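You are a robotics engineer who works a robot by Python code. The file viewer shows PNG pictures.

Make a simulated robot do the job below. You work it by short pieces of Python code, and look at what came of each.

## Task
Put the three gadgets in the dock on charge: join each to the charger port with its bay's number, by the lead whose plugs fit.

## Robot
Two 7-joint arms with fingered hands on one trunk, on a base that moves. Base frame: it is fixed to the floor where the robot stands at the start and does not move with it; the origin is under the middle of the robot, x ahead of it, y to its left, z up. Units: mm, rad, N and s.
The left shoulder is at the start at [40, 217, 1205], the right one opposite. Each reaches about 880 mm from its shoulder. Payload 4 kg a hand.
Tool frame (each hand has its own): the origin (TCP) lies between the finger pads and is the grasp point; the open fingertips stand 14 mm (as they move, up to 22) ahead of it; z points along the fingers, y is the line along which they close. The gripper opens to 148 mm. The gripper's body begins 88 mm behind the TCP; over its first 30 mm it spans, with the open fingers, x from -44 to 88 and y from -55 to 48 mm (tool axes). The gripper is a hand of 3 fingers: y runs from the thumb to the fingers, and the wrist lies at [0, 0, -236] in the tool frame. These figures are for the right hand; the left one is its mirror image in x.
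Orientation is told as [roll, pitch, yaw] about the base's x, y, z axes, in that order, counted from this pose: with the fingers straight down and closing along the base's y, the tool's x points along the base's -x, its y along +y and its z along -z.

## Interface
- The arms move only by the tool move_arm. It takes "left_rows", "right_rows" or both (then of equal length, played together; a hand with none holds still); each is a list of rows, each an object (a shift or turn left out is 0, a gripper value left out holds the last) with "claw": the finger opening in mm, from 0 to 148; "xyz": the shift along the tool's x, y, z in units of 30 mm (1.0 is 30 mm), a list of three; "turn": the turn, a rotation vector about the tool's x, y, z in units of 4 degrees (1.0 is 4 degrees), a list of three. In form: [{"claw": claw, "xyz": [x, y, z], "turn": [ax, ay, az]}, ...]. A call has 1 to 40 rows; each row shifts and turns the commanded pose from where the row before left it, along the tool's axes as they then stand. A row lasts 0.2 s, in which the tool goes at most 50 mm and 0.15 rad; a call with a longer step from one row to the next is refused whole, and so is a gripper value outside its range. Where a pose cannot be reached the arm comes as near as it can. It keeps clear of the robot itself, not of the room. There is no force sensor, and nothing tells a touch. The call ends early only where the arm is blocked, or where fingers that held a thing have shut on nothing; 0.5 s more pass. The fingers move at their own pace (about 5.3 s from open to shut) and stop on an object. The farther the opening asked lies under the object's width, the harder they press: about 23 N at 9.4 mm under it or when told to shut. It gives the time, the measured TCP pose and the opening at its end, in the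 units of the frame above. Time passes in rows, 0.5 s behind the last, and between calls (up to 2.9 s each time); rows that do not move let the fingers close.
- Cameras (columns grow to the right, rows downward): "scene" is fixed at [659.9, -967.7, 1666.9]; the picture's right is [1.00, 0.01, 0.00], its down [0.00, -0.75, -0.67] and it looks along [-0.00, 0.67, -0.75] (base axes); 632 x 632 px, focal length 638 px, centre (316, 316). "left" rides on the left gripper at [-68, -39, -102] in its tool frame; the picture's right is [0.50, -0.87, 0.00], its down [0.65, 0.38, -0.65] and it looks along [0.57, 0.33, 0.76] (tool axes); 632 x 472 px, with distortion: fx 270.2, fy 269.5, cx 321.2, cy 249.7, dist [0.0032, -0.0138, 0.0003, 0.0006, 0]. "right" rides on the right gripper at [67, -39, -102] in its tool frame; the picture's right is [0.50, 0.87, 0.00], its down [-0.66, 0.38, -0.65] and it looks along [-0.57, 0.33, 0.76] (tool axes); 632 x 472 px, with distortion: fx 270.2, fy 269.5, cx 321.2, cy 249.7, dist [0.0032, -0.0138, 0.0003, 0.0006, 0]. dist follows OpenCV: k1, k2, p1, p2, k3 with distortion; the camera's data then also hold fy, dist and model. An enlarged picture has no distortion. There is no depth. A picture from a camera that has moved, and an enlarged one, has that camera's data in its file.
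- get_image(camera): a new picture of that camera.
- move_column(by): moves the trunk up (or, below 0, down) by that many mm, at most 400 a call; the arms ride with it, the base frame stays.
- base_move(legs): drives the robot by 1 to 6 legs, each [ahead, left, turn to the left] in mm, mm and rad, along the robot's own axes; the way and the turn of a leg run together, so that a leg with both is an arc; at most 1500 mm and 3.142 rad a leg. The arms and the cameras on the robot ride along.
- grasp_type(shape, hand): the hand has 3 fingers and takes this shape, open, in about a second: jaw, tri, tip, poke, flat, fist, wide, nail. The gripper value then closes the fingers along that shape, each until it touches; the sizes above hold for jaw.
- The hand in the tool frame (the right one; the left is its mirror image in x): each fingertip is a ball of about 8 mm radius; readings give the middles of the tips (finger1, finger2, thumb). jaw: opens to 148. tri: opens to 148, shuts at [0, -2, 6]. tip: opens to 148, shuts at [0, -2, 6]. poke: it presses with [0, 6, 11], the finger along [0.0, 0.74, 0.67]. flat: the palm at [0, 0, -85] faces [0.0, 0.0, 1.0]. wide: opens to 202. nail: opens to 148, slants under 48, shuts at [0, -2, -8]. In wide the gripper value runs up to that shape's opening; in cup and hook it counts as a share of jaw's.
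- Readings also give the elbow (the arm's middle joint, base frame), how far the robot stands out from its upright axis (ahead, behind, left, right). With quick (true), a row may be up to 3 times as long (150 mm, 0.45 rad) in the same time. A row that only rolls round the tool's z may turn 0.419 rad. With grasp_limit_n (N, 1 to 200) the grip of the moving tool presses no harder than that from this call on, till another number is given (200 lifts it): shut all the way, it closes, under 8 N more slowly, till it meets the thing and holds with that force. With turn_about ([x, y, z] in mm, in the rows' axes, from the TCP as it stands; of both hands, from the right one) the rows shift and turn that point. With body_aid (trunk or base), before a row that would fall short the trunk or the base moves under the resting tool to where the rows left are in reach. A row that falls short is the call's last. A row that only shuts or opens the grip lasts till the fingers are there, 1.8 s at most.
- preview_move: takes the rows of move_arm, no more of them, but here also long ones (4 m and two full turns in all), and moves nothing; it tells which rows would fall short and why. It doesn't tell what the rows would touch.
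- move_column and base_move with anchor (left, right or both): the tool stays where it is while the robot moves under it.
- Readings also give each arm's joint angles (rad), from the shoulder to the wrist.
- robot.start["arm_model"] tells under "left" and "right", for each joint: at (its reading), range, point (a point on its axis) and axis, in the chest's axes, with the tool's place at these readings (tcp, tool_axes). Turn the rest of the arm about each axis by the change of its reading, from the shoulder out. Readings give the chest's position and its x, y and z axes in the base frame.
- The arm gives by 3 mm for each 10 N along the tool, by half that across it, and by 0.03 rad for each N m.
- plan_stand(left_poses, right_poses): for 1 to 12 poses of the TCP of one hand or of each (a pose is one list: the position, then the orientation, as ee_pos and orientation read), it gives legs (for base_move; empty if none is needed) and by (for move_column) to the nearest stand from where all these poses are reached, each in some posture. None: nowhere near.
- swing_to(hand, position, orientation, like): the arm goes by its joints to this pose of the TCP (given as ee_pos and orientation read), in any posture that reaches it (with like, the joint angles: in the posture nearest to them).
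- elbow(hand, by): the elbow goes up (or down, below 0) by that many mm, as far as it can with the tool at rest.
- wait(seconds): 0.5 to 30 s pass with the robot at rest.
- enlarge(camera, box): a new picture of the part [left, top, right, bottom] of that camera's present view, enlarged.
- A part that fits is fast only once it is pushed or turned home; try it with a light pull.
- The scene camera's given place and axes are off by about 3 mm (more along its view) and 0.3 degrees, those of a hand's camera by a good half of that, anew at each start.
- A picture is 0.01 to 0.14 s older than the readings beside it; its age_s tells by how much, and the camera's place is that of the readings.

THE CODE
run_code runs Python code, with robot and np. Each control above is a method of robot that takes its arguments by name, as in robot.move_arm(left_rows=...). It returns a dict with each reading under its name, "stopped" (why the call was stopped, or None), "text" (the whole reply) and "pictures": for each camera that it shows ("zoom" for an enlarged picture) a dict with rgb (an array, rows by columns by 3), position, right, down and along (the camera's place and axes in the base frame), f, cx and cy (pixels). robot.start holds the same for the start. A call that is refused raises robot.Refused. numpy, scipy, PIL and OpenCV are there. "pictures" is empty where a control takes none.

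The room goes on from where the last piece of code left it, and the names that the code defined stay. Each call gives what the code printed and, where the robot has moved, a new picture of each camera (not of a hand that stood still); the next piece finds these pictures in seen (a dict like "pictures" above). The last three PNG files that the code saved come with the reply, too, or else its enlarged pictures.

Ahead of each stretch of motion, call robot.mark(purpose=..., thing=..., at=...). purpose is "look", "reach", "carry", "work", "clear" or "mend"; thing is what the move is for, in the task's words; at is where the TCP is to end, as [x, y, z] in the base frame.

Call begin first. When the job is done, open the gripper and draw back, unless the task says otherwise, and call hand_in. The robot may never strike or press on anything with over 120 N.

Request:
begin()

```text
The code runs in /workdir/runs/start0.
clock: 0.0
left_ee_pos: [452.8, 11.5, 1164.5]
left_orientation: [-0.001, -0.001, -0.001]
left_opening: 148.0
left_shape: jaw
left_fingertips: [[-71.0, 40.8, 5.9], [70.9, 41.6, 6.1], [-0.5, -82.3, 5.4]]
left_joint angles: [2.025, 0.248, -1.574, 1.593, -1.817, 2.046, -0.892]
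left_elbow: [366.8, 274.4, 1363.8]
right_ee_pos: [387.9, -350.2, 1194.7]
right_orientation: [0.002, -0.001, -0.002]
right_opening: 147.9
right_shape: jaw
right_fingertips: [[71.5, 41.0, 6.6], [-70.9, 40.7, 6.3], [-0.3, -82.5, 5.9]]
right_joint angles: [-0.311, 2.269, 0.564, 1.887, -1.47, 1.813, 1.606]
right_elbow: [141.7, -486.6, 1432.0]
trunk travel left (down, up): [-375.0, 130.0]
robot x, y, heading: [-1.6, 2.0, 0.003]
stands out: [547.0, 276.0, 333.0, 570.0]
chest position: [5.4, -1.3, 1203.9]
chest axes: [[1.0, 0.0, -0.004], [0.0, 1.0, 0.0014], [0.004, -0.0014, 1.0]]
at 0 s; pictures: scene, right, left
```

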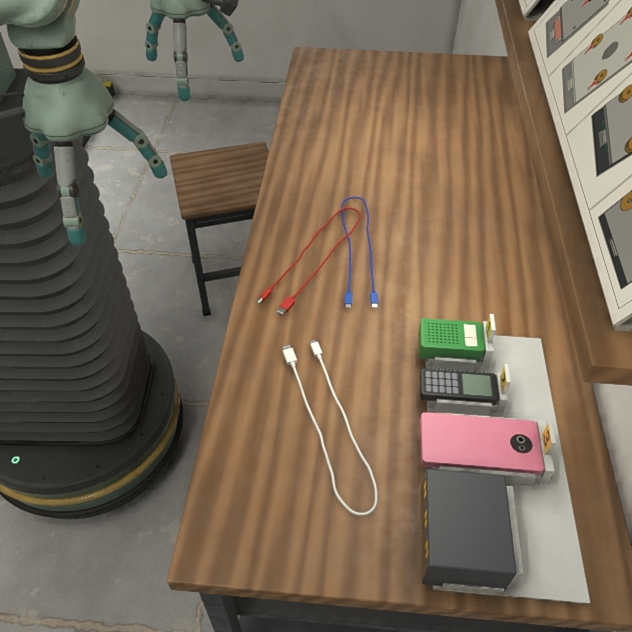

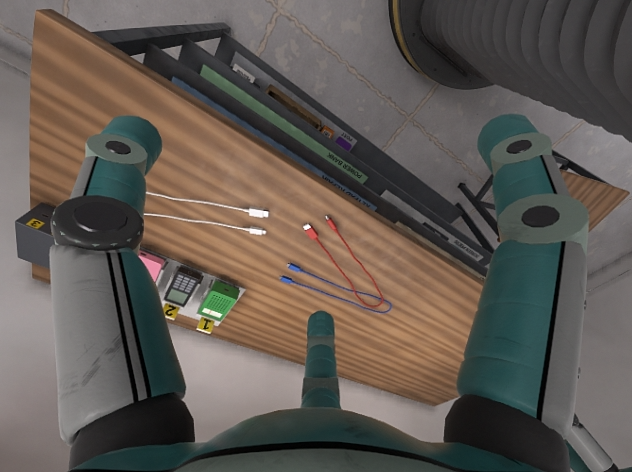

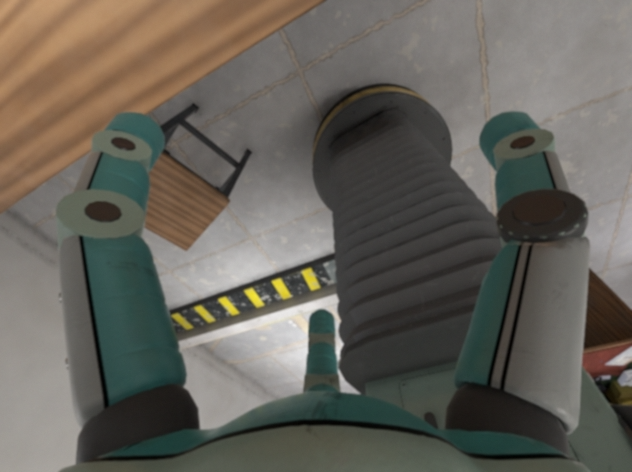

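```python
from PIL import Image
import cv2, json
print({k:(v if k not in('pictures',) else None) for k,v in robot.start.items()})
for k,p in robot.start['pictures'].items():
    print(k,{a:b for a,b in p.items() if a!='rgb'})
def Z(cam,box,name):
    r=robot.enlarge(camera=cam,box=box)
    p=r['pictures']['zoom']
    Image.fromarray(p['rgb']).save(name+'.png')
    return p
z1=Z('scene',[240,260,400,380],'z1')
print({a:b for a,b in z1.items() if a!='rgb'}, z1['rgb'].shape)
z2=Z('scene',[400,300,600,600],'z2')
z3=Z('right',[130,180,350,340],'z3')
```

```text
{'stopped': None, 'text': 'clock: 0.0\nleft_ee_pos: [452.8, 11.5, 1164.5]\nleft_orientation: [-0.001, -0.001, -0.001]\nleft_opening: 148.0\nleft_shape: jaw\nleft_fingertips: [[-71.0, 40.8, 5.9], [70.9, 41.6, 6.1], [-0.5, -82.3, 5.4]]\nleft_joint angles: [2.025, 0.248, -1.574, 1.593, -1.817, 2.046, -0.892]\nleft_elbow: [366.8, 274.4, 1363.8]\nright_ee_pos: [387.9, -350.2, 1194.7]\nright_orientation: [0.002, -0.001, -0.002]\nright_opening: 147.9\nright_shape: jaw\nright_fingertips: [[71.5, 41.0, 6.6], [-70.9, 40.7, 6.3], [-0.3, -82.5, 5.9]]\nright_joint angles: [-0.311, 2.269, 0.564, 1.887, -1.47, 1.813, 1.606]\nright_elbow: [141.7, -486.6, 1432.0]\ntrunk travel left (down, up): [-375.0, 130.0]\nrobot x, y, heading: [-1.6, 2.0, 0.003]\nstands out: [547.0, 276.0, 333.0, 570.0]\nchest position: [5.4, -1.3, 1203.9]\nchest axes: [[1.0, 0.0, -0.004], [0.0, 1.0, 0.0014], [0.004, -0.0014, 1.0]]', 'clock': 0.0, 'left_ee_pos': [452.8, 11.5, 1164.5], 'left_orientation': [-0.001, -0.001, -0.001], 'left_opening': 148.0, 'left_shape': 'jaw', 'left_fingertips': [[-71.0, 40.8, 5.9], [70.9, 41.6, 6.1], [-0.5, -82.3, 5.4]], 'left_joint angles': [2.025, 0.248, -1.574, 1.593, -1.817, 2.046, -0.892], 'left_elbow': [366.8, 274.4, 1363.8], 'right_ee_pos':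 [387.9, -350.2, 1194.7], 'right_orientation': [0.002, -0.001, -0.002], 'right_opening': 147.9, 'right_shape': 'jaw', 'right_fingertips': [[71.5, 41.0, 6.6], [-70.9, 40.7, 6.3], [-0.3, -82.5, 5.9]], 'right_joint angles': [-0.311, 2.269, 0.564, 1.887, -1.47, 1.813, 1.606], 'right_elbow': [141.7, -486.6, 1432.0], 'trunk travel left (down, up)': [-375.0, 130.0], 'robot x, y, heading': [-1.6, 2.0, 0.003], 'stands out': [547.0, 276.0, 333.0, 570.0], 'chest position': [5.4, -1.3, 1203.9], 'chest axes': [[1.0, 0.0, -0.004], [0.0, 1.0, 0.0014], [0.004, -0.0014, 1.0]], 'pictures': None, 'arm_model': {'left': {'at': [2.02511, 0.24784, -1.57481, 1.59383, -1.81636, 2.04605, -0.89099], 'range': [[-1.15192, 2.96706], [-0.40143, 2.56563], [-2.56563, 2.56563], [0.03491, 2.51327], [-2.86234, 2.86234], [-2.86234, 2.86234], [-3.00197, 3.00197]], 'point': [[35.2, 148.1, 0.8], [35.2, 218.3, 0.7], [130.5, 245.2, 47.6], [359.5, 279.0, 160.3], [403.7, 199.0, 181.9], [441.7, 14.9, 200.1], [442.1, 14.8, 145.1]], 'axis': [[0.0, -1.0, 0.0014], [-0.4424, 0.0013, 0.8968], [-0.8694, -0.2459, -0.4285], [0.4415, 0.0026, -0.8973], [-0.2016, 0.9747, -0.0964], [0.5406, 0.6746, 0.5026], [-0.0071, 0.0021, 1.0]], 'slides': [False, False, False, False, False, False, False], 'tcp': [443.4, 14.4, -35.6], 'tool_axes': [[-1.0, -0.0003, -0.0071], [-0.0003, 1.0, -0.0021], [0.0071, -0.0021, -1.0]]}, 'right': {'at': [-0.31049, 2.2684, 0.56304, 1.8874, -1.46904, 1.81357, 1.605], 'range': [[-1.15192, 2.96706], [-0.40143, 2.56563], [-2.56563, 2.56563], [0.03491, 2.51327], [-2.86234, 2.86234], [-2.86234, 2.86234], [-3.00197, 3.00197]], 'point': [[35.2, -144.7, 1.2], [35.2, -214.8, 1.3], [56.5, -298.7, 68.5], [134.0, -484.1, 229.4], [221.4, -452.6, 242.6], [376.9, -346.0, 230.6], [377.3, -346.1, 175.6]], 'axis': [[0.0, -1.0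, 0.0014], [-0.9534, 0.0004, 0.3017], [0.1938, -0.7655, 0.6136], [-0.3133, 0.5444, 0.7781], [0.8231, 0.5643, -0.0634], [-0.0238, 0.8648, -0.5016], [0.0089, -0.0014, -1.0]], 'slides': [False, False, False, False, False, False, False], 'tcp': [379.0, -346.3, -5.1], 'tool_axes': [[-1.0, 0.0015, -0.0089], [0.0015, 1.0, -0.0014], [0.0089, -0.0014, -1.0]]}}}
scene {'position': array([ 659.9, -967.7, 1666.9]), 'right': array([1.    , 0.0054, 0.    ]), 'down': array([ 0.004 , -0.7456, -0.6664]), 'along': array([-0.0036,  0.6664, -0.7456]), 'f': 638.2, 'cx': 316.0, 'cy': 316.0, 'age_s': 0.044}
right {'position': array([ 321.4, -387.9, 1295.2]), 'right': array([-4.972e-01,  8.677e-01, -5.000e-04]), 'down': array([0.6555, 0.376 , 0.6549]), 'along': array([ 0.5685,  0.3252, -0.7557]), 'f': 270.2, 'cx': 321.2, 'cy': 249.7, 'fy': 269.5, 'dist': array([ 0.0032, -0.0138,  0.0003,  0.0006,  0.    ]), 'model': 'radial', 'age_s': 0.048}
left {'position': array([ 520.7,  -27.7, 1267.1]), 'right': array([-5.008e-01, -8.656e-01, -1.000e-04]), 'down': array([-0.6552,  0.379 ,  0.6536]), 'along': array([-0.5657,  0.3273, -0.7569]), 'f': 270.2, 'cx': 321.2, 'cy': 249.7, 'fy': 269.5, 'dist': array([ 0.0032, -0.0138,  0.0003,  0.0006,  0.    ]), 'model': 'radial', 'age_s': 0.038}
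{'position': array([ 659.9, -967.7, 1666.9]), 'right': array([1.    , 0.0054, 0.    ]), 'down': array([ 0.004 , -0.7456, -0.6664]), 'along': array([-0.0036,  0.6664, -0.7456]), 'f': 2520.8, 'cx': 300.2, 'cy': 300.2, 'age_s': 0.044} (632, 632, 3)
at 0 s; pictures: z1.png, z2.png, z3.png
```

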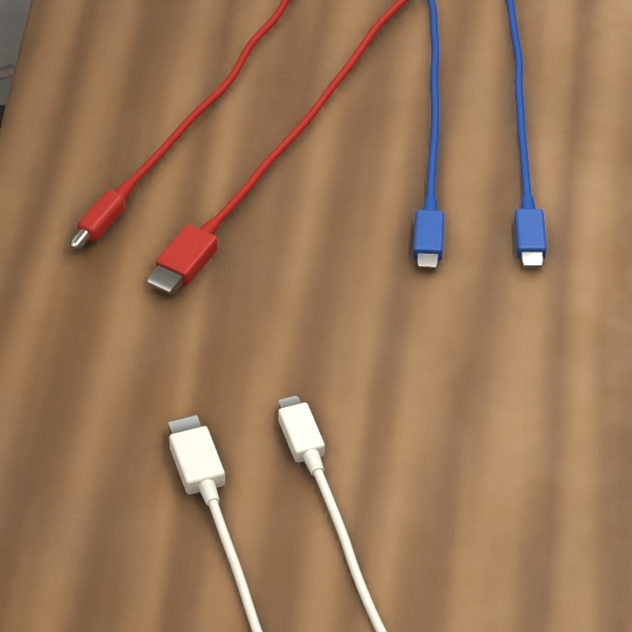

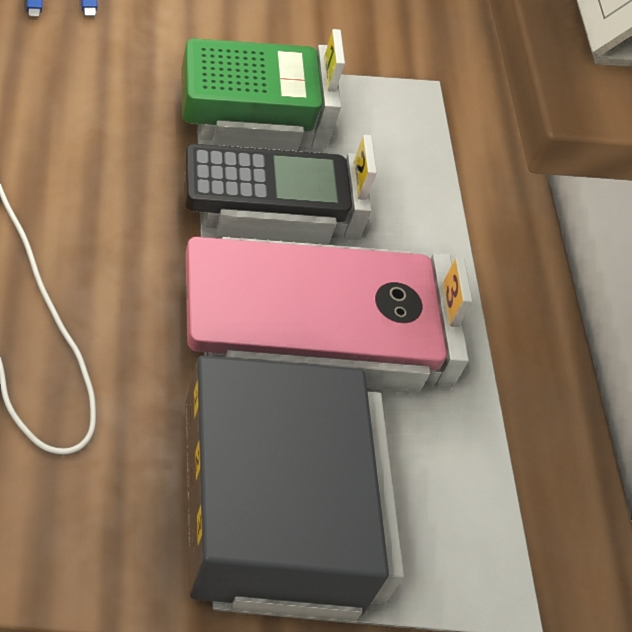

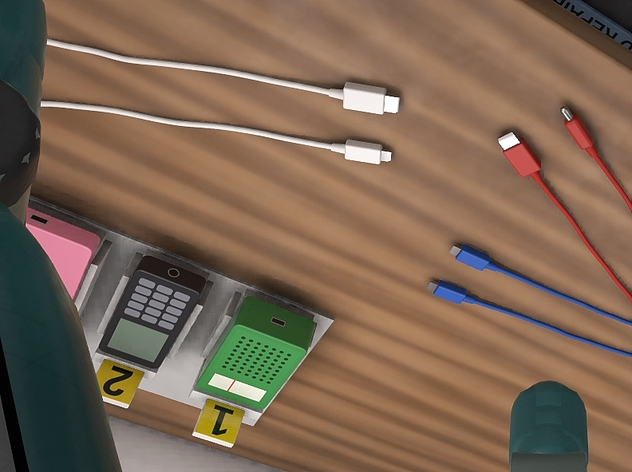

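```python
za=Z('right',[190,265,260,317],'za')
zb=Z('right',[130,235,210,295],'zb')
zc=Z('right',[0,190,100,265],'zc')
```

```text
at 0 s; pictures: za.png, zb.png, zc.png
```

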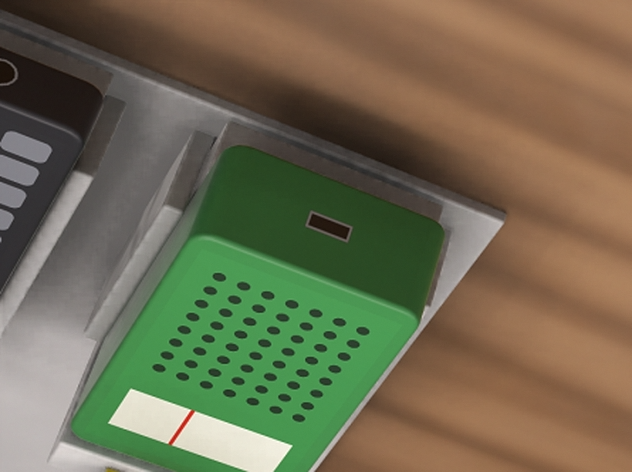

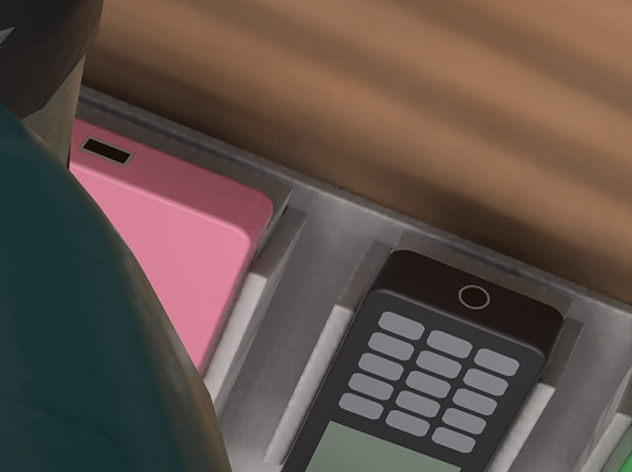

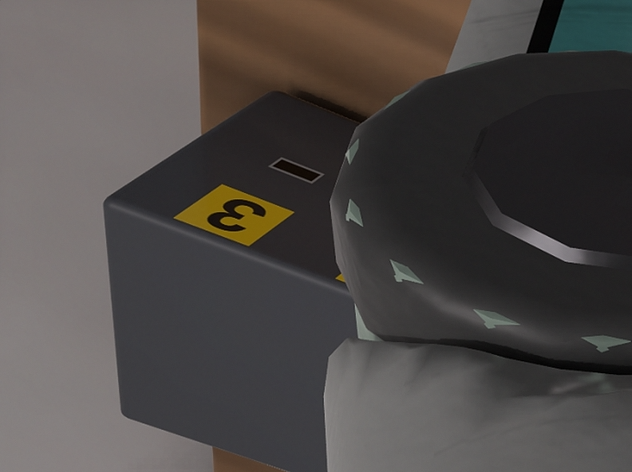

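```python
zd=Z('scene',[245,270,305,330],'zd')
ze=Z('scene',[332,270,392,330],'ze')
zf=Z('scene',[272,325,332,385],'zf')
```

```text
at 0 s; pictures: zd.png, ze.png, zf.png
```

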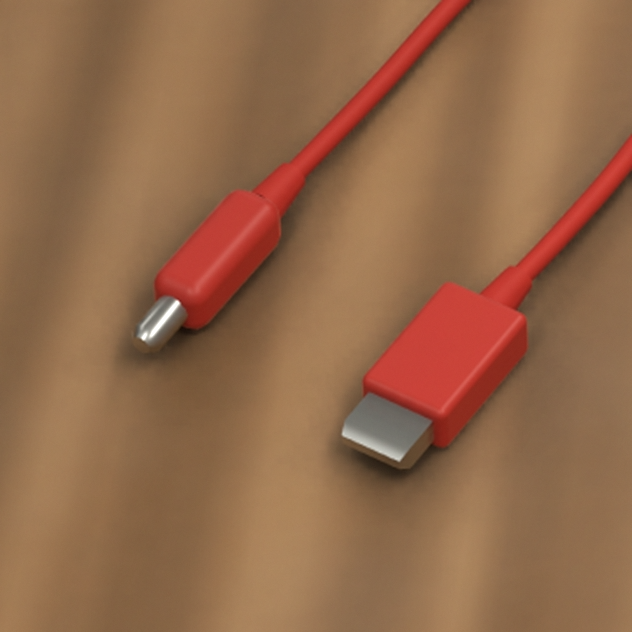

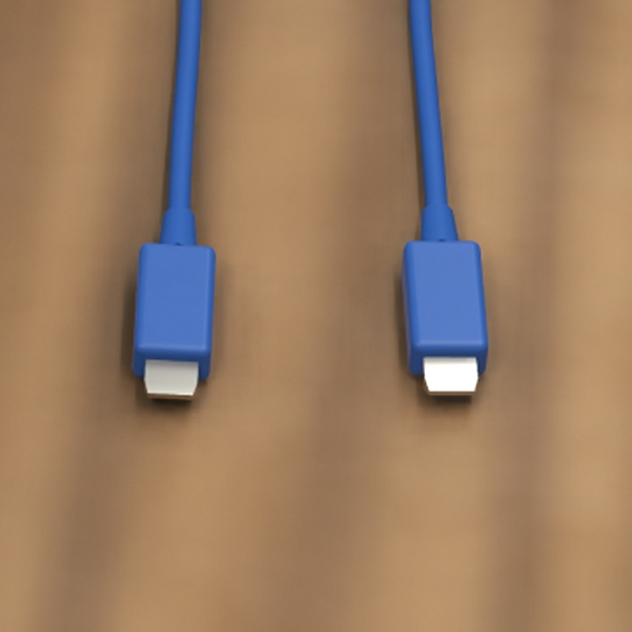

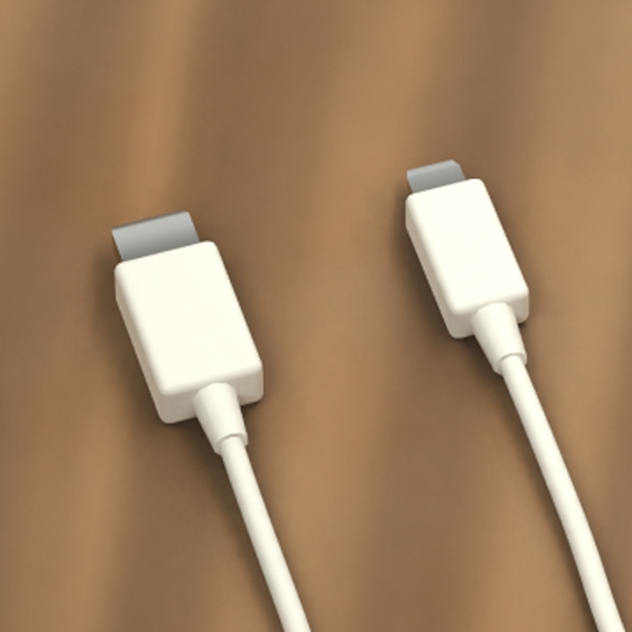

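```python
zg=Z('right',[285,200,355,252],'zg')
zh=Z('right',[260,248,330,300],'zh')
zi=Z('right',[220,196,290,248],'zi')
```

```text
at 0 s; pictures: zg.png, zh.png, zi.png
```

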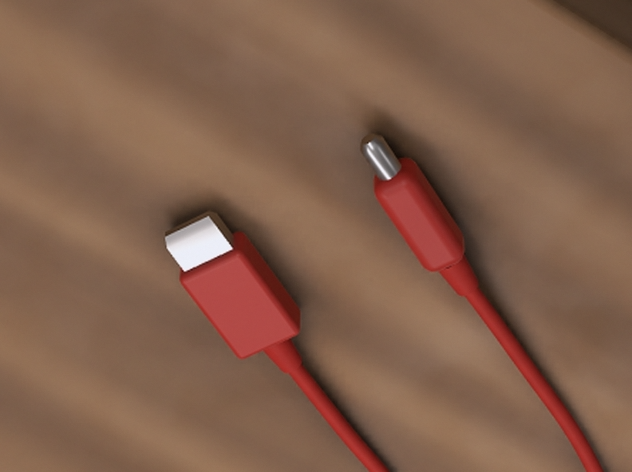

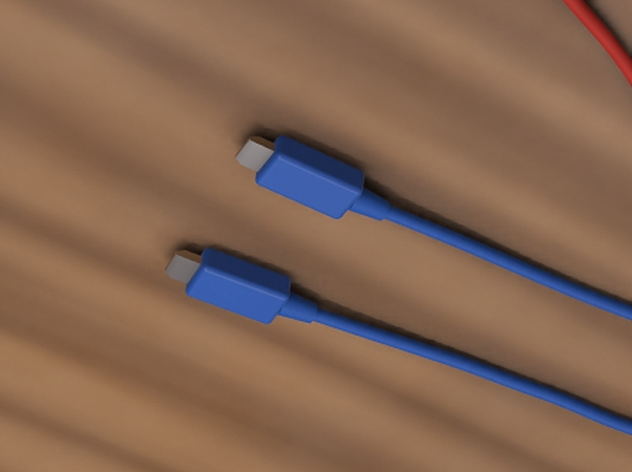

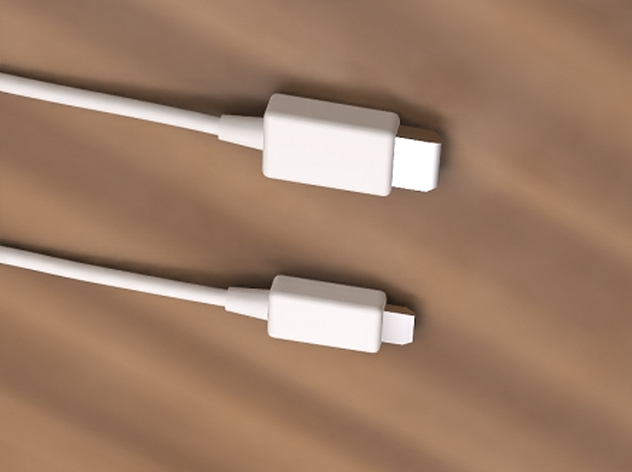

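```python
np.set_printoptions(precision=2,suppress=True,linewidth=160)
def ray(p,u,v):
    if 'dist' in p and p.get('dist') is not None and np.any(np.array(p['dist'])!=0):
        K=np.array([[p['f'],0,p['cx']],[0,p.get('fy',p['f']),p['cy']],[0,0,1.]])
        x,y=cv2.undistortPoints(np.array([[[u,v]]],float),K,np.array(p['dist'],float))[0,0]
    else:
        x=(u-p['cx'])/p['f']; y=(v-p['cy'])/p.get('fy',p['f'])
    d=np.array(p['right'])*x+np.array(p['down'])*y+np.array(p['along'])
    return np.array(p['position'],float), d/np.linalg.norm(d)
def proj(p,X):
    d=np.array(X,float)-p['position']
    z=d@p['along']
    return np.array([p['cx']+p['f']*(d@p['right'])/z, p['cy']+p.get('fy',p['f'])*(d@p['down'])/z])
def tri(*obs):
    A=np.zeros((3,3));b=np.zeros(3);rs=[]
    for p,u,v in obs:
        o,d=ray(p,u,v);M=np.eye(3)-np.outer(d,d);A+=M;b+=M@o;rs.append((o,M))
    X=np.linalg.solve(A,b)
    return X,[round(float(np.linalg.norm(M@(X-o))),2) for o,M in rs]
def onz(p,u,v,z):
    o,d=ray(p,u,v);return o+d*(z-o[2])/d[2]
print({a:b for a,b in zg.items() if a!='rgb'})
print('redA top corners')
for a,b in [((364,381),(241,250)),((443,416),(181,279)),((527,316),(299,333)),((447,283),(240,358))]:
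    print(tri((zd,*a),(zg,*b)))
print('barrel tip',tri((zd,143,342),(zg,370,140)))
print('whiteA')
for a,b in [((116,265),(395,130)),((213,241),(390,195)),((263,368),(263,177)),((163,394),(265,115))]:
    print(tri((zf,*a),(zi,*b)))
print('white small')
for a,b in [((406,197),(383,310)),((482,179),(380,352)),((529,292),(268,335)),((453,311),(270,294))]:
    print(tri((zf,*a),(zi,*b)))
print('blue L')
for a,b in [((136,347),(277,152)),((210,350),(257,182)),((214,247),(341,218)),((141,244),(361,188))]:
    print(tri((ze,*a),(zh,*b)))
print('blue R')
for a,b in [((411,344),(205,263)),((487,344),(187,292)),((480,242),(272,324)),((405,241),(290,294))]:
    print(tri((ze,*a),(zh,*b)))
zj=Z('scene',[410,305,515,410],'zj')
zk=Z('scene',[405,400,510,505],'zk')
zl=Z('scene',[400,470,530,600],'zl')
```

```text
{'position': array([ 321.4, -387.9, 1295.2]), 'right': array([-0.5 ,  0.87, -0.  ]), 'down': array([0.66, 0.38, 0.65]), 'along': array([ 0.57,  0.33, -0.76]), 'f': 2438.2, 'cx': 327.0, 'cy': 450.9, 'age_s': 0.048}
redA top corners
(array([ 593.68, -251.65,  885.47]), [3.44, 3.44])
(array([ 606.46, -259.09,  885.59]), [3.38, 3.38])
(array([ 618.01, -223.92,  870.09]), [4.14, 4.14])
(array([ 607.47, -244.11,  900.8 ]), [2.76, 2.76])
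barrel tip (array([ 557.94, -241.48,  883.44]), [3.45, 3.45])
whiteA
(array([ 602.94, -344.43,  885.16]), [3.25, 3.25])
(array([ 617.45, -339.72,  885.41]), [2.95, 2.95])
(array([ 625.6 , -363.67,  885.83]), [2.75, 2.75])
(array([ 611.19, -368.49,  886.06]), [2.56, 2.56])
white small
(array([ 646.24, -330.01,  884.11]), [2.85, 2.85])
(array([ 657.59, -326.22,  883.61]), [2.98, 2.98])
(array([ 664.54, -348.62,  884.47]), [3.07, 3.07])
(array([ 653.44, -352.23,  884.87]), [2.78, 2.78])
blue L
(array([ 702.7 , -243.11,  884.4 ]), [3.57, 3.57])
(array([ 714.57, -242.83,  883.67]), [3.4, 3.4])
(array([ 716.04, -219.73,  883.15]), [3.4, 3.4])
(array([ 704.1 , -220.21,  883.9 ]), [3.7, 3.7])
blue R
(array([ 746.47, -241.77,  883.79]), [3.62, 3.62])
(array([ 758.65, -241.21,  883.34]), [3.54, 3.54])
(array([ 759.17, -217.73,  882.67]), [3.21, 3.21])
(array([ 746.83, -218.46,  883.1 ]), [3.6, 3.6])
at 0 s; pictures: zj.png, zk.png, zl.png
```

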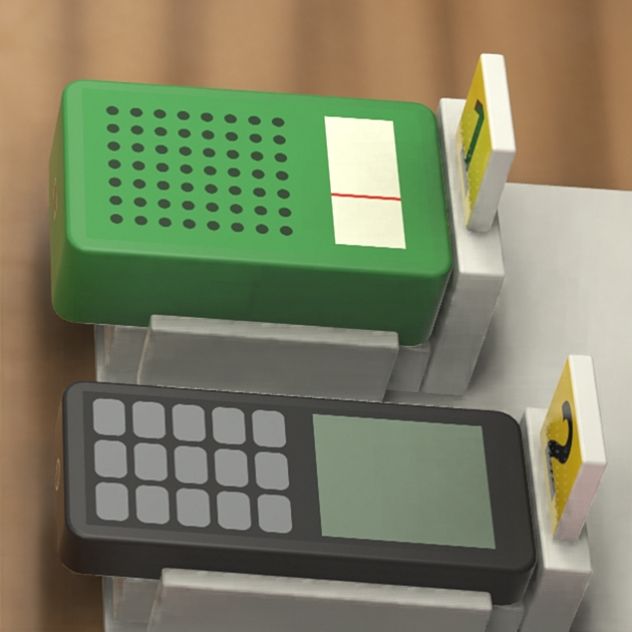

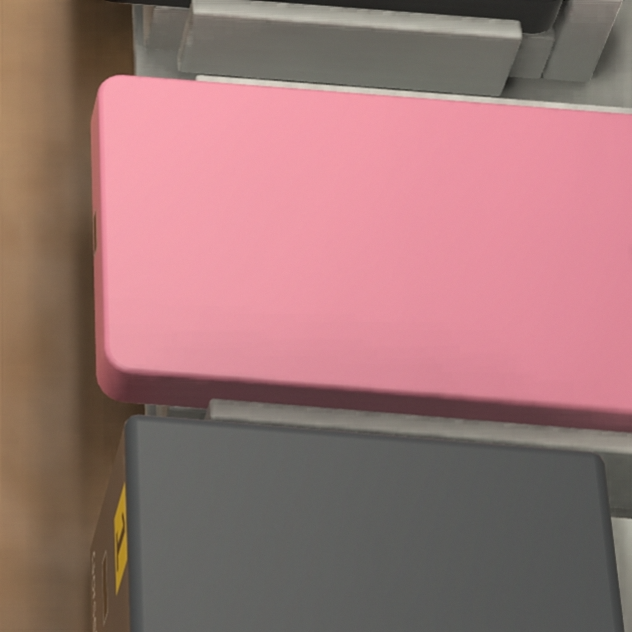

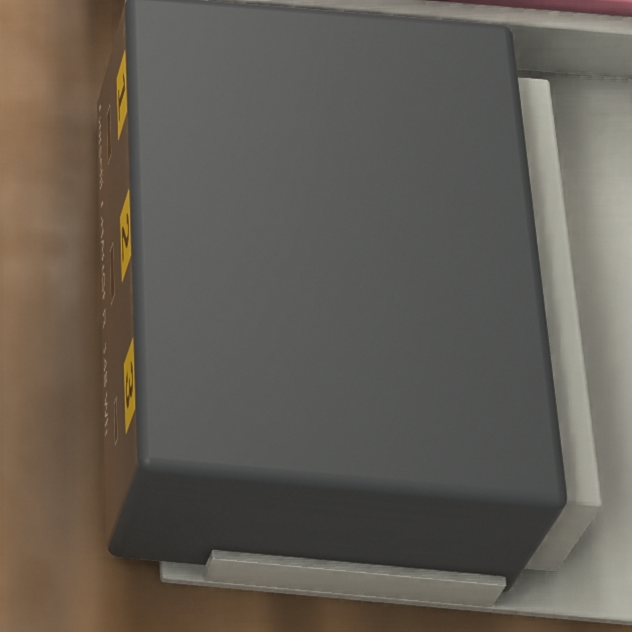

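```python
print('radio',tri((zj,54,198),(za,329,226)))
print('phone',tri((zj,58,473),(zb,474,297)))
print('pink',tri((zk,94,232),(zb,106,151)))
print('ch3',tri((zl,116,421),(zc,296,170)))
print('ch top front corner',tri((zl,139,467),(zc,105,203)))
print('ch top back corner',tri((zl,565,503),(zc,122,413)))
print('ch bottom front corner',tri((zl,109,555),(zc,277,91)))
print('radio label',tri((zj,325,116),(za,292,446)),tri((zj,335,244),(za,130,389)),tri((zj,406,249),(za,108,423)))
print('radio dots',tri((zj,112,110),(za,363,331)),tri((zj,116,219),(za,219,277)),tri((zj,286,231),(za,159,368)),tri((zj,278,122),(za,298,418)))
zm=Z('scene',[410,470,460,520],'zm')
zn=Z('scene',[405,515,455,565],'zn')
zo=Z('scene',[150,150,632,632],'zo')
```

```text
radio (array([ 813.26, -341.38,  912.98]), [2.75, 2.75])
phone (array([ 806.64, -422.16,  906.08]), [2.72, 2.72])
pink (array([ 798.77, -513.14,  905.74]), [2.24, 2.24])
ch3 (array([ 785.61, -675.04,  907.88]), [1.85, 1.85])
ch top front corner (array([ 784.99, -697.7 ,  940.41]), [1.01, 1.01])
ch top back corner (array([ 881.79, -706.06,  939.96]), [1.96, 1.96])
ch bottom front corner (array([ 785.23, -697.42,  881.18]), [1.26, 1.26])
radio label (array([ 882.17, -326.09,  927.69]), [2.66, 2.66]) (array([ 878.45, -367.76,  927.74]), [2.4, 2.4]) (array([ 895.86, -369.01,  927.36]), [2.45, 2.45])
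radio dots (array([ 828.04, -324.54,  927.78]), [2.78, 2.78]) (array([ 825.04, -360.23,  927.72]), [2.6, 2.6]) (array([ 866.91, -363.63,  927.55]), [2.5, 2.5]) (array([ 869.9 , -328.16,  927.68]), [2.66, 2.66])
at 0 s; pictures: zm.png, zn.png, zo.png
```

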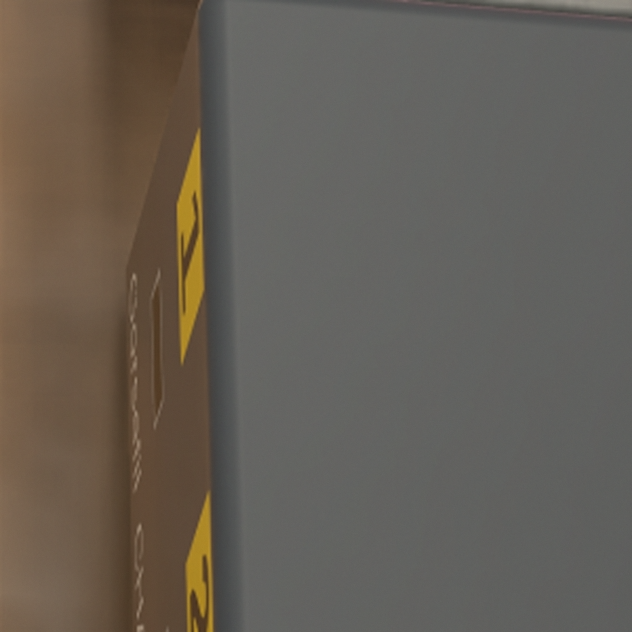

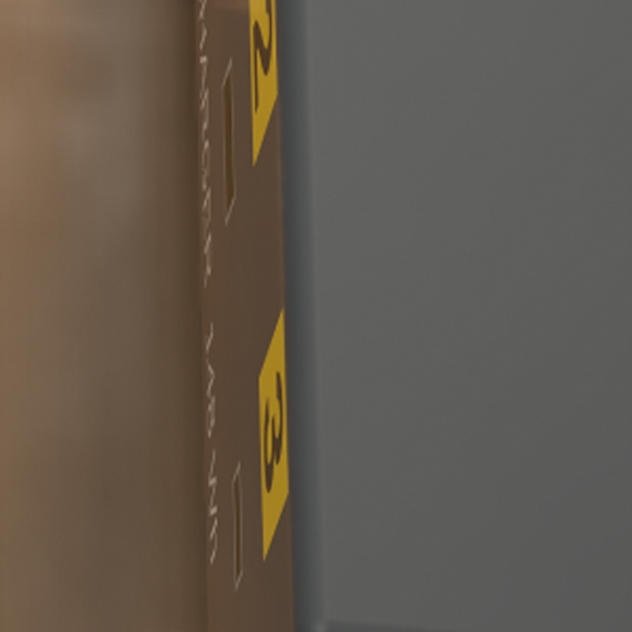

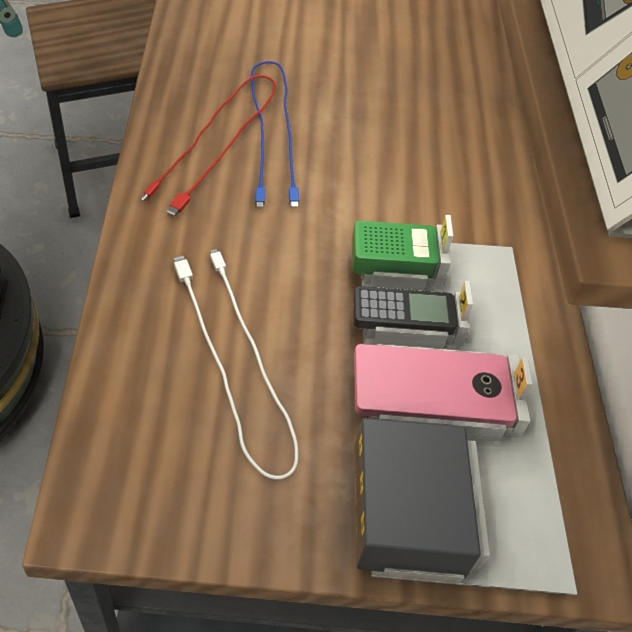

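```python
S=robot.start['pictures']['scene']; R0=robot.start['pictures']['right']; L0=robot.start['pictures']['left']
print('edge',onz(S,168,583,877),onz(S,294,48,877))
print('edge R',onz(R0,35,10,877),onz(R0,485,276,877))
print('stool',tri((S,170,155),(L0,188,250)),tri((S,181,218),(L0,229,199)))
print('stool leg',onz(S,207,314,0),onz(L0,249,151,0),onz(L0,194,104,0))
print('bench leg',onz(R0,228,25,0))
print('base rim',onz(S,183,420,0),onz(S,60,517,0),onz(R0,388,10,30),onz(R0,470,90,30))
for k,a in [('ch1',(zm,157,349)),('ch2',(zn,229,142)),('ch3',(zn,237,526))]:
    o,d=ray(*a); print(k,onz(*a,907.9))
yaw=-0.0847
poses=[[770,-675,912,0,0,yaw],[795,-341,918,0,0,yaw],[614,-354,890,0,0,1.89],[655,-339,890,0,0,1.89],[570,-225,890,0,0,-2.13],[606,-245,890,0,0,-2.05],[753,-230,890,0,0,-1.6],[710,-230,890,0,0,-1.6],[740,-675,970,0,0,yaw]]
r=robot.plan_stand(right_poses=poses); print(r['text'])
zp=Z('scene',[320,185,385,250],'zp')
zq=Z('scene',[0,40,230,270],'zq')
zr=Z('scene',[130,0,260,130],'zr')
```

```text
edge [ 479.6  -695.34  877.  ] [592.48 693.16 877.  ]
edge R [ 476.12 -694.92  877.  ] [521.45 148.41 877.  ]
stool (array([204.48, 711.09, 528.86]), [4.17, 4.17]) (array([271.17, 464.16, 483.89]), [7.64, 7.64])
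stool leg [268.9  529.49   0.  ] [276.98 506.31   0.  ] [550.65 577.37   0.  ]
bench leg [ 510.46 -678.37    0.  ]
base rim [247.47  93.43   0.  ] [ -43.98 -218.57    0.  ] [ 186.78 -195.92   30.  ] [215.31 253.47  30.  ]
ch1 [ 793.24 -598.35  907.9 ]
ch2 [ 790.11 -636.08  907.9 ]
ch3 [ 786.86 -673.65  907.9 ]
legs: [[225.0, -225.0, 0.0], [0.0, 0.0, 0.262]]
by: 0.0
at 0 s; pictures: scene, zp.png, zq.png, zr.png
```

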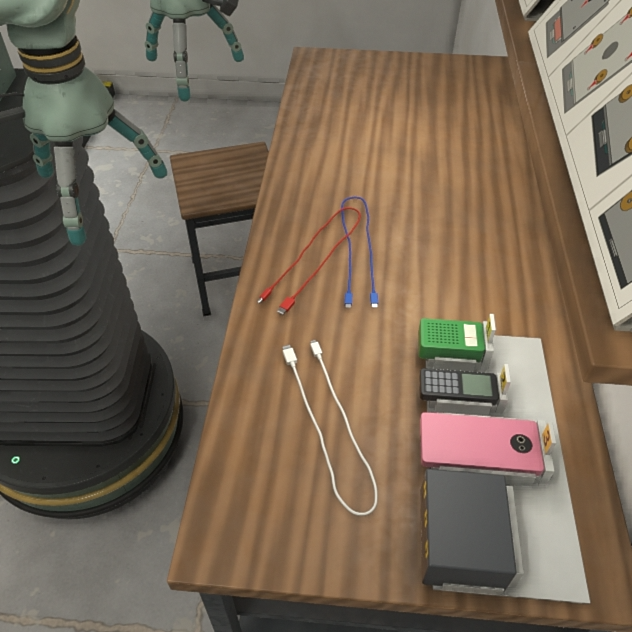

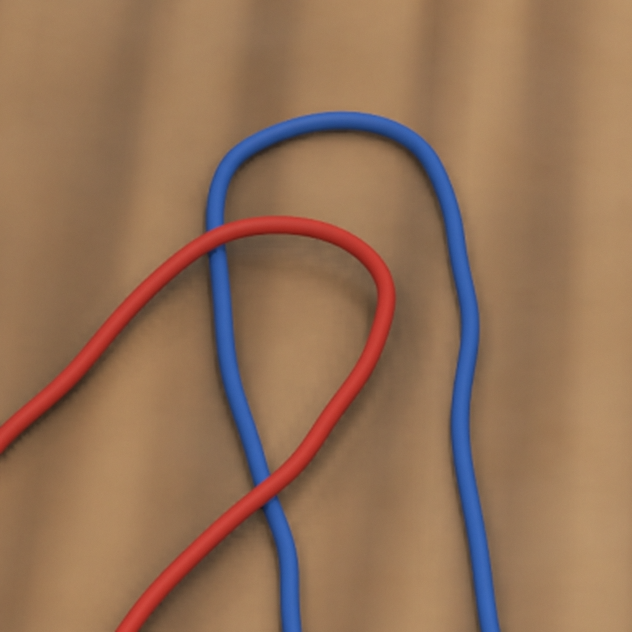

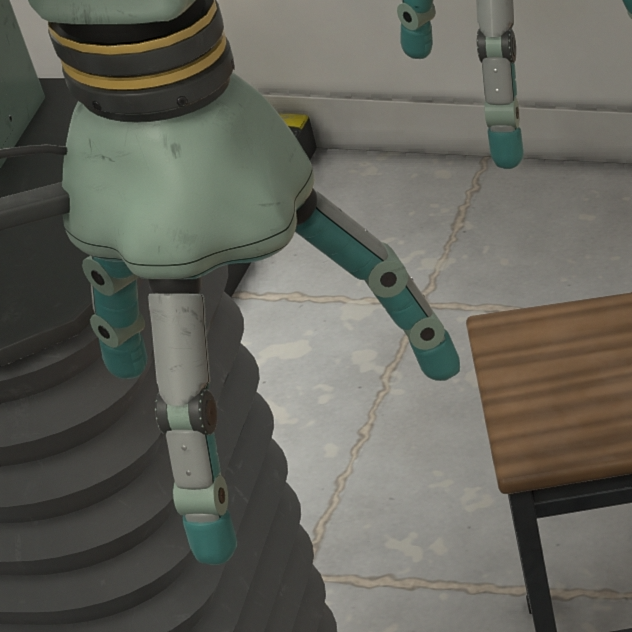

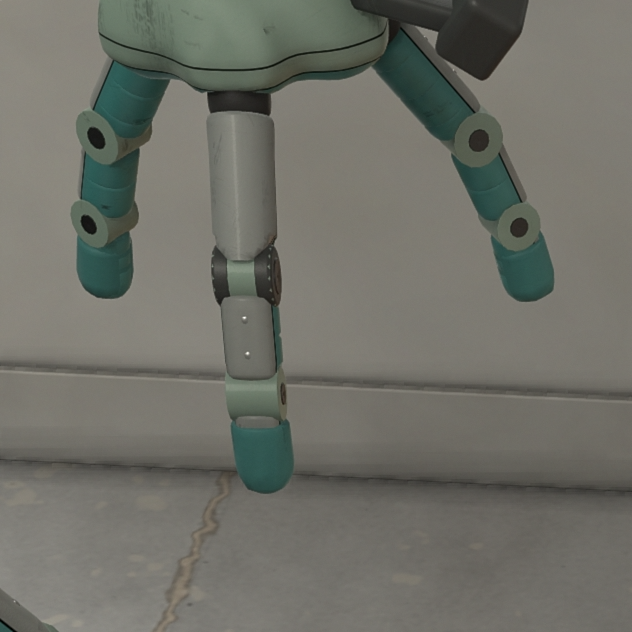

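```python
from scipy.spatial.transform import Rotation as Rot
from scipy.optimize import least_squares
AM=robot.start['arm_model']
R00=np.diag([-1.,1,-1])
def ori2R(o): return Rot.from_euler('xyz',o).as_matrix()@R00
def R2ori(R): return Rot.from_matrix(R@R00.T).as_euler('xyz')
def fk(hand,q):
    m=AM[hand]; R=np.eye(3); t=np.zeros(3); pts=[]
    for i in range(7):
        a=np.array(m['axis'][i]);a=a/np.linalg.norm(a);p=np.array(m['point'][i])
        pts.append(R@p+t)
        Ri=Rot.from_rotvec(a*(q[i]-m['at'][i])).as_matrix()
        t=t+R@(p-Ri@p); R=R@Ri
    return R@np.array(m['tcp'])+t, R@np.array(m['tool_axes']).T, np.array(pts)
def Rgrip(yaw,th):
    u=np.array([np.cos(yaw),np.sin(yaw),0]);w=np.array([0,0,1.])
    z=np.sin(th)*u-np.cos(th)*w; y=-np.cos(th)*u-np.sin(th)*w
    return np.stack([np.cross(y,z),y,z],1)
def ik(hand,P,R,base,q0,col=0,reg=0.02):
    Rb=Rot.from_euler('z',base[2]).as_matrix()
    c=np.array([base[0],base[1],1204+col])+Rb@np.array([7,-3,0])
    Pc=Rb.T@(np.array(P)-c);Rc=Rb.T@R
    rg=np.array(AM[hand]['range'])
    def f(q):
        p,r,_=fk(hand,q)
        return np.r_[(p-Pc)/100,Rot.from_matrix(r@Rc.T).as_rotvec()*2,reg*(q-q0)]
    s=least_squares(f,np.clip(q0,rg[:,0]+.06,rg[:,1]-.06),bounds=(rg[:,0]+.05,rg[:,1]-.05),max_nfev=60)
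    p,r,pts=fk(hand,s.x)
    return s.x,np.linalg.norm(p-Pc),np.linalg.norm(Rot.from_matrix(r@Rc.T).as_rotvec()),Rb@pts[3]+c
TH=np.radians(55)
T={'wS':([660,-346,900],1.87),'radio':([790,-341,928],yaw),'wA':([617,-361,900],1.9),'ch1':([772,-598,922],yaw),
   'rB':([575,-215,900],-2.13),'phone':([785,-422,920],yaw),'rA':([610,-238,900],-2.05),'ch2':([770,-636,922],yaw),
   'b1':([753,-223,900],-1.6),'pink':([778,-513,920],yaw),'b2':([710,-225,900],-1.6),'ch3':([766,-674,922],yaw)}
import time;t0=time.time()
def chain(hand,names,base,col=0):
    q=np.array(AM[hand]['at'])
    Rb=Rot.from_euler('z',base[2]).as_matrix()
    p,r,_=fk(hand,q);P=Rb@p+np.array([base[0],base[1],1204+col]);ya=base[2]-np.pi/2;th=0
    for n in names:
        P1,y1=T[n]
        for s in np.linspace(0,1,6)[1:]:
            q,e,er,el=ik(hand,P+(np.array(P1)-P)*s,Rgrip(ya+(y1-ya)*s,th+(TH-th)*s),base,q,col)
        P=np.array(P1,float);ya=y1;th=TH
        print(n,q,round(e,1),round(er,3),el.round())
chain('right',list(T),(170,-250,0.0),-100)
print(time.time()-t0)
chain('left',list(T)[4:],(170,-450,0.0),-100)
zs=Z('left',[80,120,160,180],'zs')
zt=Z('right',[80,120,160,180],'zt')
```

```text
wS [-1.1   2.52  0.59  1.69 -0.15  0.92 -2.26] 21.9 0.101 [ 496. -668. 1223.]
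radio [-1.1   2.52  0.9   2.11  0.91 -1.05 -0.93] 60.0 0.257 [ 497. -663. 1230.]
wA [-1.1   2.52  0.54  1.72 -0.15  1.   -2.36] 5.6 0.027 [ 496. -669. 1221.]
ch1 [-1.05  2.16  0.67  2.07  0.71 -1.   -1.09] 0.0 0.0 [ 414. -760. 1195.]
rB [-1.1   2.52  1.18  2.11  2.54 -1.46  0.83] 170.6 0.965 [ 495. -659. 1237.]
phone [-1.1   2.52  0.8   2.11  0.88 -1.16 -0.82] 23.9 0.111 [ 497. -664. 1227.]
rA [-1.1   2.52  1.17  2.08  2.46 -1.53  0.72] 166.5 0.953 [ 495. -659. 1237.]
ch2 [-0.94  2.13  0.52  2.02  0.63 -0.86 -1.13] 0.0 0.0 [ 395. -769. 1206.]
b1 [-1.1   2.52  1.15  2.04  1.87 -1.38  0.08] 195.3 1.056 [ 496. -659. 1237.]
pink [-1.1   2.41  0.71  2.11  0.79 -1.2  -0.83] 0.0 0.0 [ 475. -698. 1215.]
b2 [-1.1   2.52  1.17  2.1   1.95 -1.44  0.16] 185.7 1.026 [ 496. -659. 1237.]
ch3 [-0.92  2.02  0.52  1.97  0.65 -0.76 -1.31] 0.0 0.0 [ 366. -789. 1190.]
1.2325866222381592
rB [ 1.32  1.02 -1.42  1.55 -1.35  1.9  -2.25] 0.0 0.0 [ 423.   61. 1056.]
phone [ 2.06  0.1  -2.41  1.94 -2.81  1.18  1.94] 0.2 0.003 [ 545. -219. 1258.]
rA [ 1.4   0.95 -1.52  1.48 -1.25  1.78 -2.18] 0.0 0.0 [ 445.   46. 1066.]
ch2 [ 1.91 -0.35 -2.16  1.4  -2.53  1.33  1.63] 0.0 0.0 [ 533. -384. 1200.]
b1 [ 1.82  0.67 -2.48  1.06 -2.64 -1.44  1.6 ] 0.0 0.0 [ 506.  -22. 1155.]
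pink [ 1.91 -0.02 -2.16  1.77 -2.77  1.4   1.68] 0.0 0.0 [ 562. -265. 1210.]
b2 [ 1.41  0.94 -1.54  1.32 -1.09  1.44 -1.87] 0.0 0.0 [ 448.   43. 1069.]
ch3 [ 1.68 -0.35 -1.89  1.27 -2.81  1.57  1.31] 1.4 0.009 [ 544. -387. 1134.]
at 0 s; pictures: zs.png, zt.png
```

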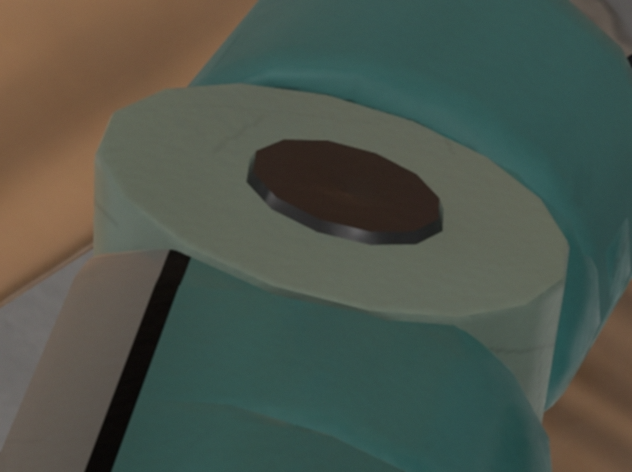

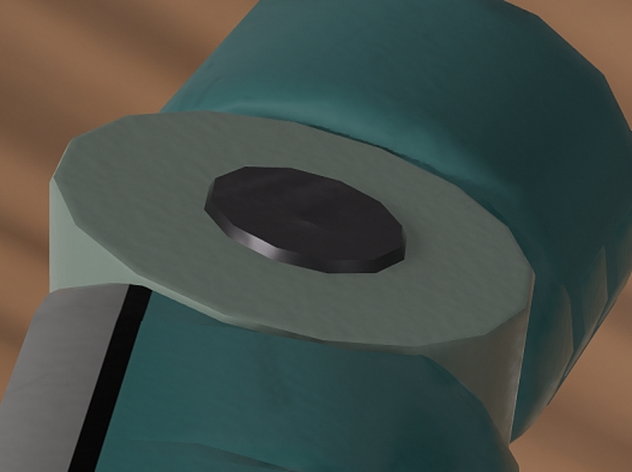

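```python
for b,c in [((100,-130,0.0),0),((100,-130,0.0),-100),((120,-150,0.25),0),((120,-220,0.35),-50),((150,-100,0.2),-50)]:
    print(b,c);chain('right',['wS','radio','wA','ch1'],b,c)
for b,c in [((170,-480,-0.1),0),((170,-480,-0.3),0),((150,-450,-0.45),0),((150,-450,-0.45),-100),((150,-380,-0.6),-50)]:
    print(b,c);chain('left',list(T)[4:],b,c)
```

```text
(100, -130, 0.0) 0
wS [-1.1   2.52  0.27  1.53 -2.61 -0.94  1.04] 64.8 0.302 [ 423. -555. 1317.]
radio [-1.1   2.52  0.54  1.86  0.53 -0.66 -0.84] 75.7 0.202 [ 426. -549. 1321.]
wA [-1.1   2.52  0.21  1.55 -2.57 -1.03  0.98] 49.4 0.243 [ 422. -557. 1316.]
ch1 [-1.1   2.52  0.01  1.55 -0.34 -0.49  0.04] 20.3 0.039 [ 420. -561. 1314.]
(100, -130, 0.0) -100
wS [-1.1   2.52  0.39  1.32 -0.18  1.32 -2.54] 29.4 0.163 [ 424. -552. 1219.]
radio [-1.1   2.52  0.75  1.84  0.85 -0.89 -1.04] 27.4 0.101 [ 426. -545. 1226.]
wA [-1.1   2.52  0.33  1.33 -0.21  1.45 -2.67] 15.0 0.086 [ 424. -554. 1218.]
ch1 [-0.91  2.52 -0.05  1.53  2.24  0.32 -2.95] 4.8 0.061 [ 393. -563. 1263.]
(120, -150, 0.25) 0
wS [-1.1   2.39  0.    1.5   0.15  1.17 -2.88] 23.9 0.125 [ 521. -529. 1301.]
radio [-1.02  2.52  0.    1.78  2.33  0.51 -2.95] 33.6 0.434 [ 527. -492. 1336.]
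wA [-1.1   2.33 -0.    1.55  0.05  1.2  -2.92] 13.6 0.072 [ 510. -550. 1293.]
ch1 [-0.09  1.26 -0.07  1.78  0.76 -0.86 -2.02] 0.0 0.0 [ 321. -682. 1089.]
(120, -220, 0.35) -50
wS [-1.1   2.21  0.28  1.52 -0.13  1.16 -2.56] 0.3 0.002 [ 534. -607. 1232.]
radio [-1.1   2.49  0.51  2.08  0.89 -1.4  -0.41] 0.0 0.0 [ 568. -512. 1268.]
wA [-1.1   1.99  0.46  1.67 -0.46  1.09 -2.31] 0.0 0.0 [ 494. -664. 1206.]
ch1 [ 0.34  1.62 -0.73  2.03  0.61 -0.94 -1.37] 0.0 0.0 [ 380. -746. 1163.]
(150, -100, 0.2) -50
wS [-1.1   2.36  0.02  1.36 -0.07  1.48 -2.92] 3.0 0.018 [ 525. -509. 1247.]
radio [-1.1   2.28  0.54  2.12  0.69 -1.26 -0.66] 0.0 0.0 [ 517. -520. 1247.]
wA [-1.1   2.05  0.36  1.48 -0.51  1.41 -2.61] 0.0 0.0 [ 467. -583. 1212.]
ch1 [ 0.02  1.63 -0.42  1.8   0.68 -0.56 -1.74] 0.0 0.0 [ 334. -658. 1167.]
(170, -480, -0.1) 0
rB [ 1.14  1.14 -1.51  1.46 -1.31  1.78 -2.47] 0.0 0.0 [ 429.   32. 1132.]
phone [ 1.91  0.18 -2.52  1.89 -2.81  1.18  1.96] 10.4 0.148 [ 586. -256. 1303.]
rA [ 0.9   1.03 -1.07  1.39 -1.53  1.89 -2.35] 0.0 0.0 [ 435.   12. 1085.]
ch2 [ 1.76 -0.26 -2.36  1.51 -2.74  1.35  1.89] 0.0 0.0 [ 565. -418. 1251.]
b1 [ 1.01  0.87 -1.03  0.94 -1.47  1.73 -2.17] 0.1 0.0 [ 483.  -31. 1081.]
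pink [ 1.88 -0.06 -2.52  1.8  -2.81  1.26  2.08] 4.2 0.059 [ 581. -346. 1294.]
b2 [ 0.9   1.01 -1.02  1.22 -1.37  1.57 -2.03] 0.0 0.0 [ 443.    5. 1083.]
ch3 [ 1.74 -0.35 -2.35  1.38 -2.66  1.33  1.85] 0.0 0.0 [ 552. -448. 1241.]
(170, -480, -0.3) 0
rB [ 1.12  1.44 -1.62  1.59 -1.15  1.62 -2.51] 0.0 0.0 [ 447.   34. 1168.]
phone [ 1.42  0.77 -1.93  2.13  0.8  -1.75 -0.72] 0.0 0.0 [ 608. -144. 1153.]
rA [ 1.82  1.28 -2.52  1.54 -0.78  1.41 -2.58] 0.0 0.0 [ 494.    6. 1211.]
ch2 [ 1.44  0.17 -1.9   1.7   1.08 -1.9  -0.57] 0.0 0.0 [ 629. -361. 1151.]
b1 [ 1.61  1.17 -2.32  1.15 -0.48  1.34 -2.43] 0.0 0.0 [ 526.  -21. 1190.]
pink [ 1.46  0.5  -1.96  2.    0.96 -1.87 -0.57] 0.0 0.0 [ 635. -241. 1158.]
b2 [ 1.72  1.29 -2.41  1.38 -0.5   1.19 -2.36] 0.0 0.0 [ 494.    6. 1201.]
ch3 [ 1.42  0.07 -1.86  1.58  1.09 -1.89 -0.62] 0.0 0.0 [ 618. -395. 1141.]
(150, -450, -0.45) 0
rB [ 1.17  1.57 -1.75  1.65 -1.03  1.5  -2.5 ] 0.0 0.0 [ 463.   43. 1188.]
phone [ 1.18  0.91 -1.61  2.14  0.81 -1.86 -0.82] 0.0 0.0 [ 605. -132. 1109.]
rA [ 1.19  1.51 -1.75  1.6  -0.97  1.44 -2.41] 0.0 0.0 [ 481.   32. 1180.]
ch2 [ 1.81  0.03 -2.48  1.68 -2.76  1.45  2.02] 0.0 0.0 [ 602. -440. 1269.]
b1 [ 0.25  1.21 -0.27  1.23 -1.41  1.6  -2.03] 0.0 0.0 [ 484.    3. 1079.]
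pink [ 1.88  0.3  -2.52  1.93 -2.81  1.44  1.98] 8.5 0.116 [ 631. -342. 1292.]
b2 [-0.1   1.15  0.12  1.45 -1.52  1.61 -1.92] 0.0 0.0 [ 442.   20. 1056.]
ch3 [ 1.79 -0.06 -2.46  1.56 -2.67  1.42  1.97] 0.0 0.0 [ 588. -467. 1261.]
(150, -450, -0.45) -100
rB [ 1.4   1.68 -1.65  1.77 -1.17  1.74 -2.32] 0.0 0.0 [ 431.   60. 1103.]
phone [ 2.16  0.66 -2.52  2.19 -2.81  1.43  1.75] 7.2 0.096 [ 608. -198. 1252.]
rA [ 1.4   1.61 -1.64  1.71 -1.11  1.65 -2.22] 0.0 0.0 [ 453.   49. 1100.]
ch2 [ 2.02  0.08 -2.39  1.78 -2.6   1.45  1.88] 0.0 0.0 [ 590. -413. 1245.]
b1 [ 1.14  1.49 -1.33  1.36 -1.    1.46 -1.98] 0.0 0.0 [ 490.   27. 1086.]
pink [ 2.11  0.36 -2.52  2.09 -2.81  1.47  1.96] 0.8 0.011 [ 611. -310. 1262.]
b2 [ 1.53  1.61 -1.76  1.57 -0.95  1.33 -1.92] 0.0 0.0 [ 455.   48. 1098.]
ch3 [ 2.01 -0.02 -2.4   1.65 -2.5   1.39  1.87] 0.0 0.0 [ 574. -448. 1242.]
(150, -380, -0.6) -50
rB [ 1.38  1.77 -1.84  1.91 -1.03  1.39 -2.23] 0.0 0.0 [ 475.   99. 1154.]
phone [ 1.18  0.91 -1.44  2.21  1.09 -2.18 -0.68] 0.0 0.0 [ 649. -132. 1065.]
rA [ 0.03  1.79 -0.72  1.85 -0.6   1.15 -2.4 ] 0.0 0.0 [ 527.   60. 1216.]
ch2 [ 0.84  0.11 -0.76  1.64  0.57 -2.28 -1.27] 0.0 0.0 [ 554. -373.  928.]
b1 [-0.56  1.93 -0.37  1.54  0.02  1.07 -2.56] 0.0 0.0 [ 572.   12. 1239.]
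pink [-1.1   2.52  0.68  2.12  1.05 -1.38 -0.47] 36.3 0.189 [ 653. -222. 1273.]
b2 [-0.79  2.25 -0.65  1.73 -1.84 -1.31  0.68] 0.0 0.0 [ 613.  -78. 1291.]
ch3 [-1.1   2.52  0.82  1.99  1.   -1.01 -0.76] 114.0 0.476 [ 652. -225. 1277.]
at 0 s; pictures: none, as the robot has not moved
```

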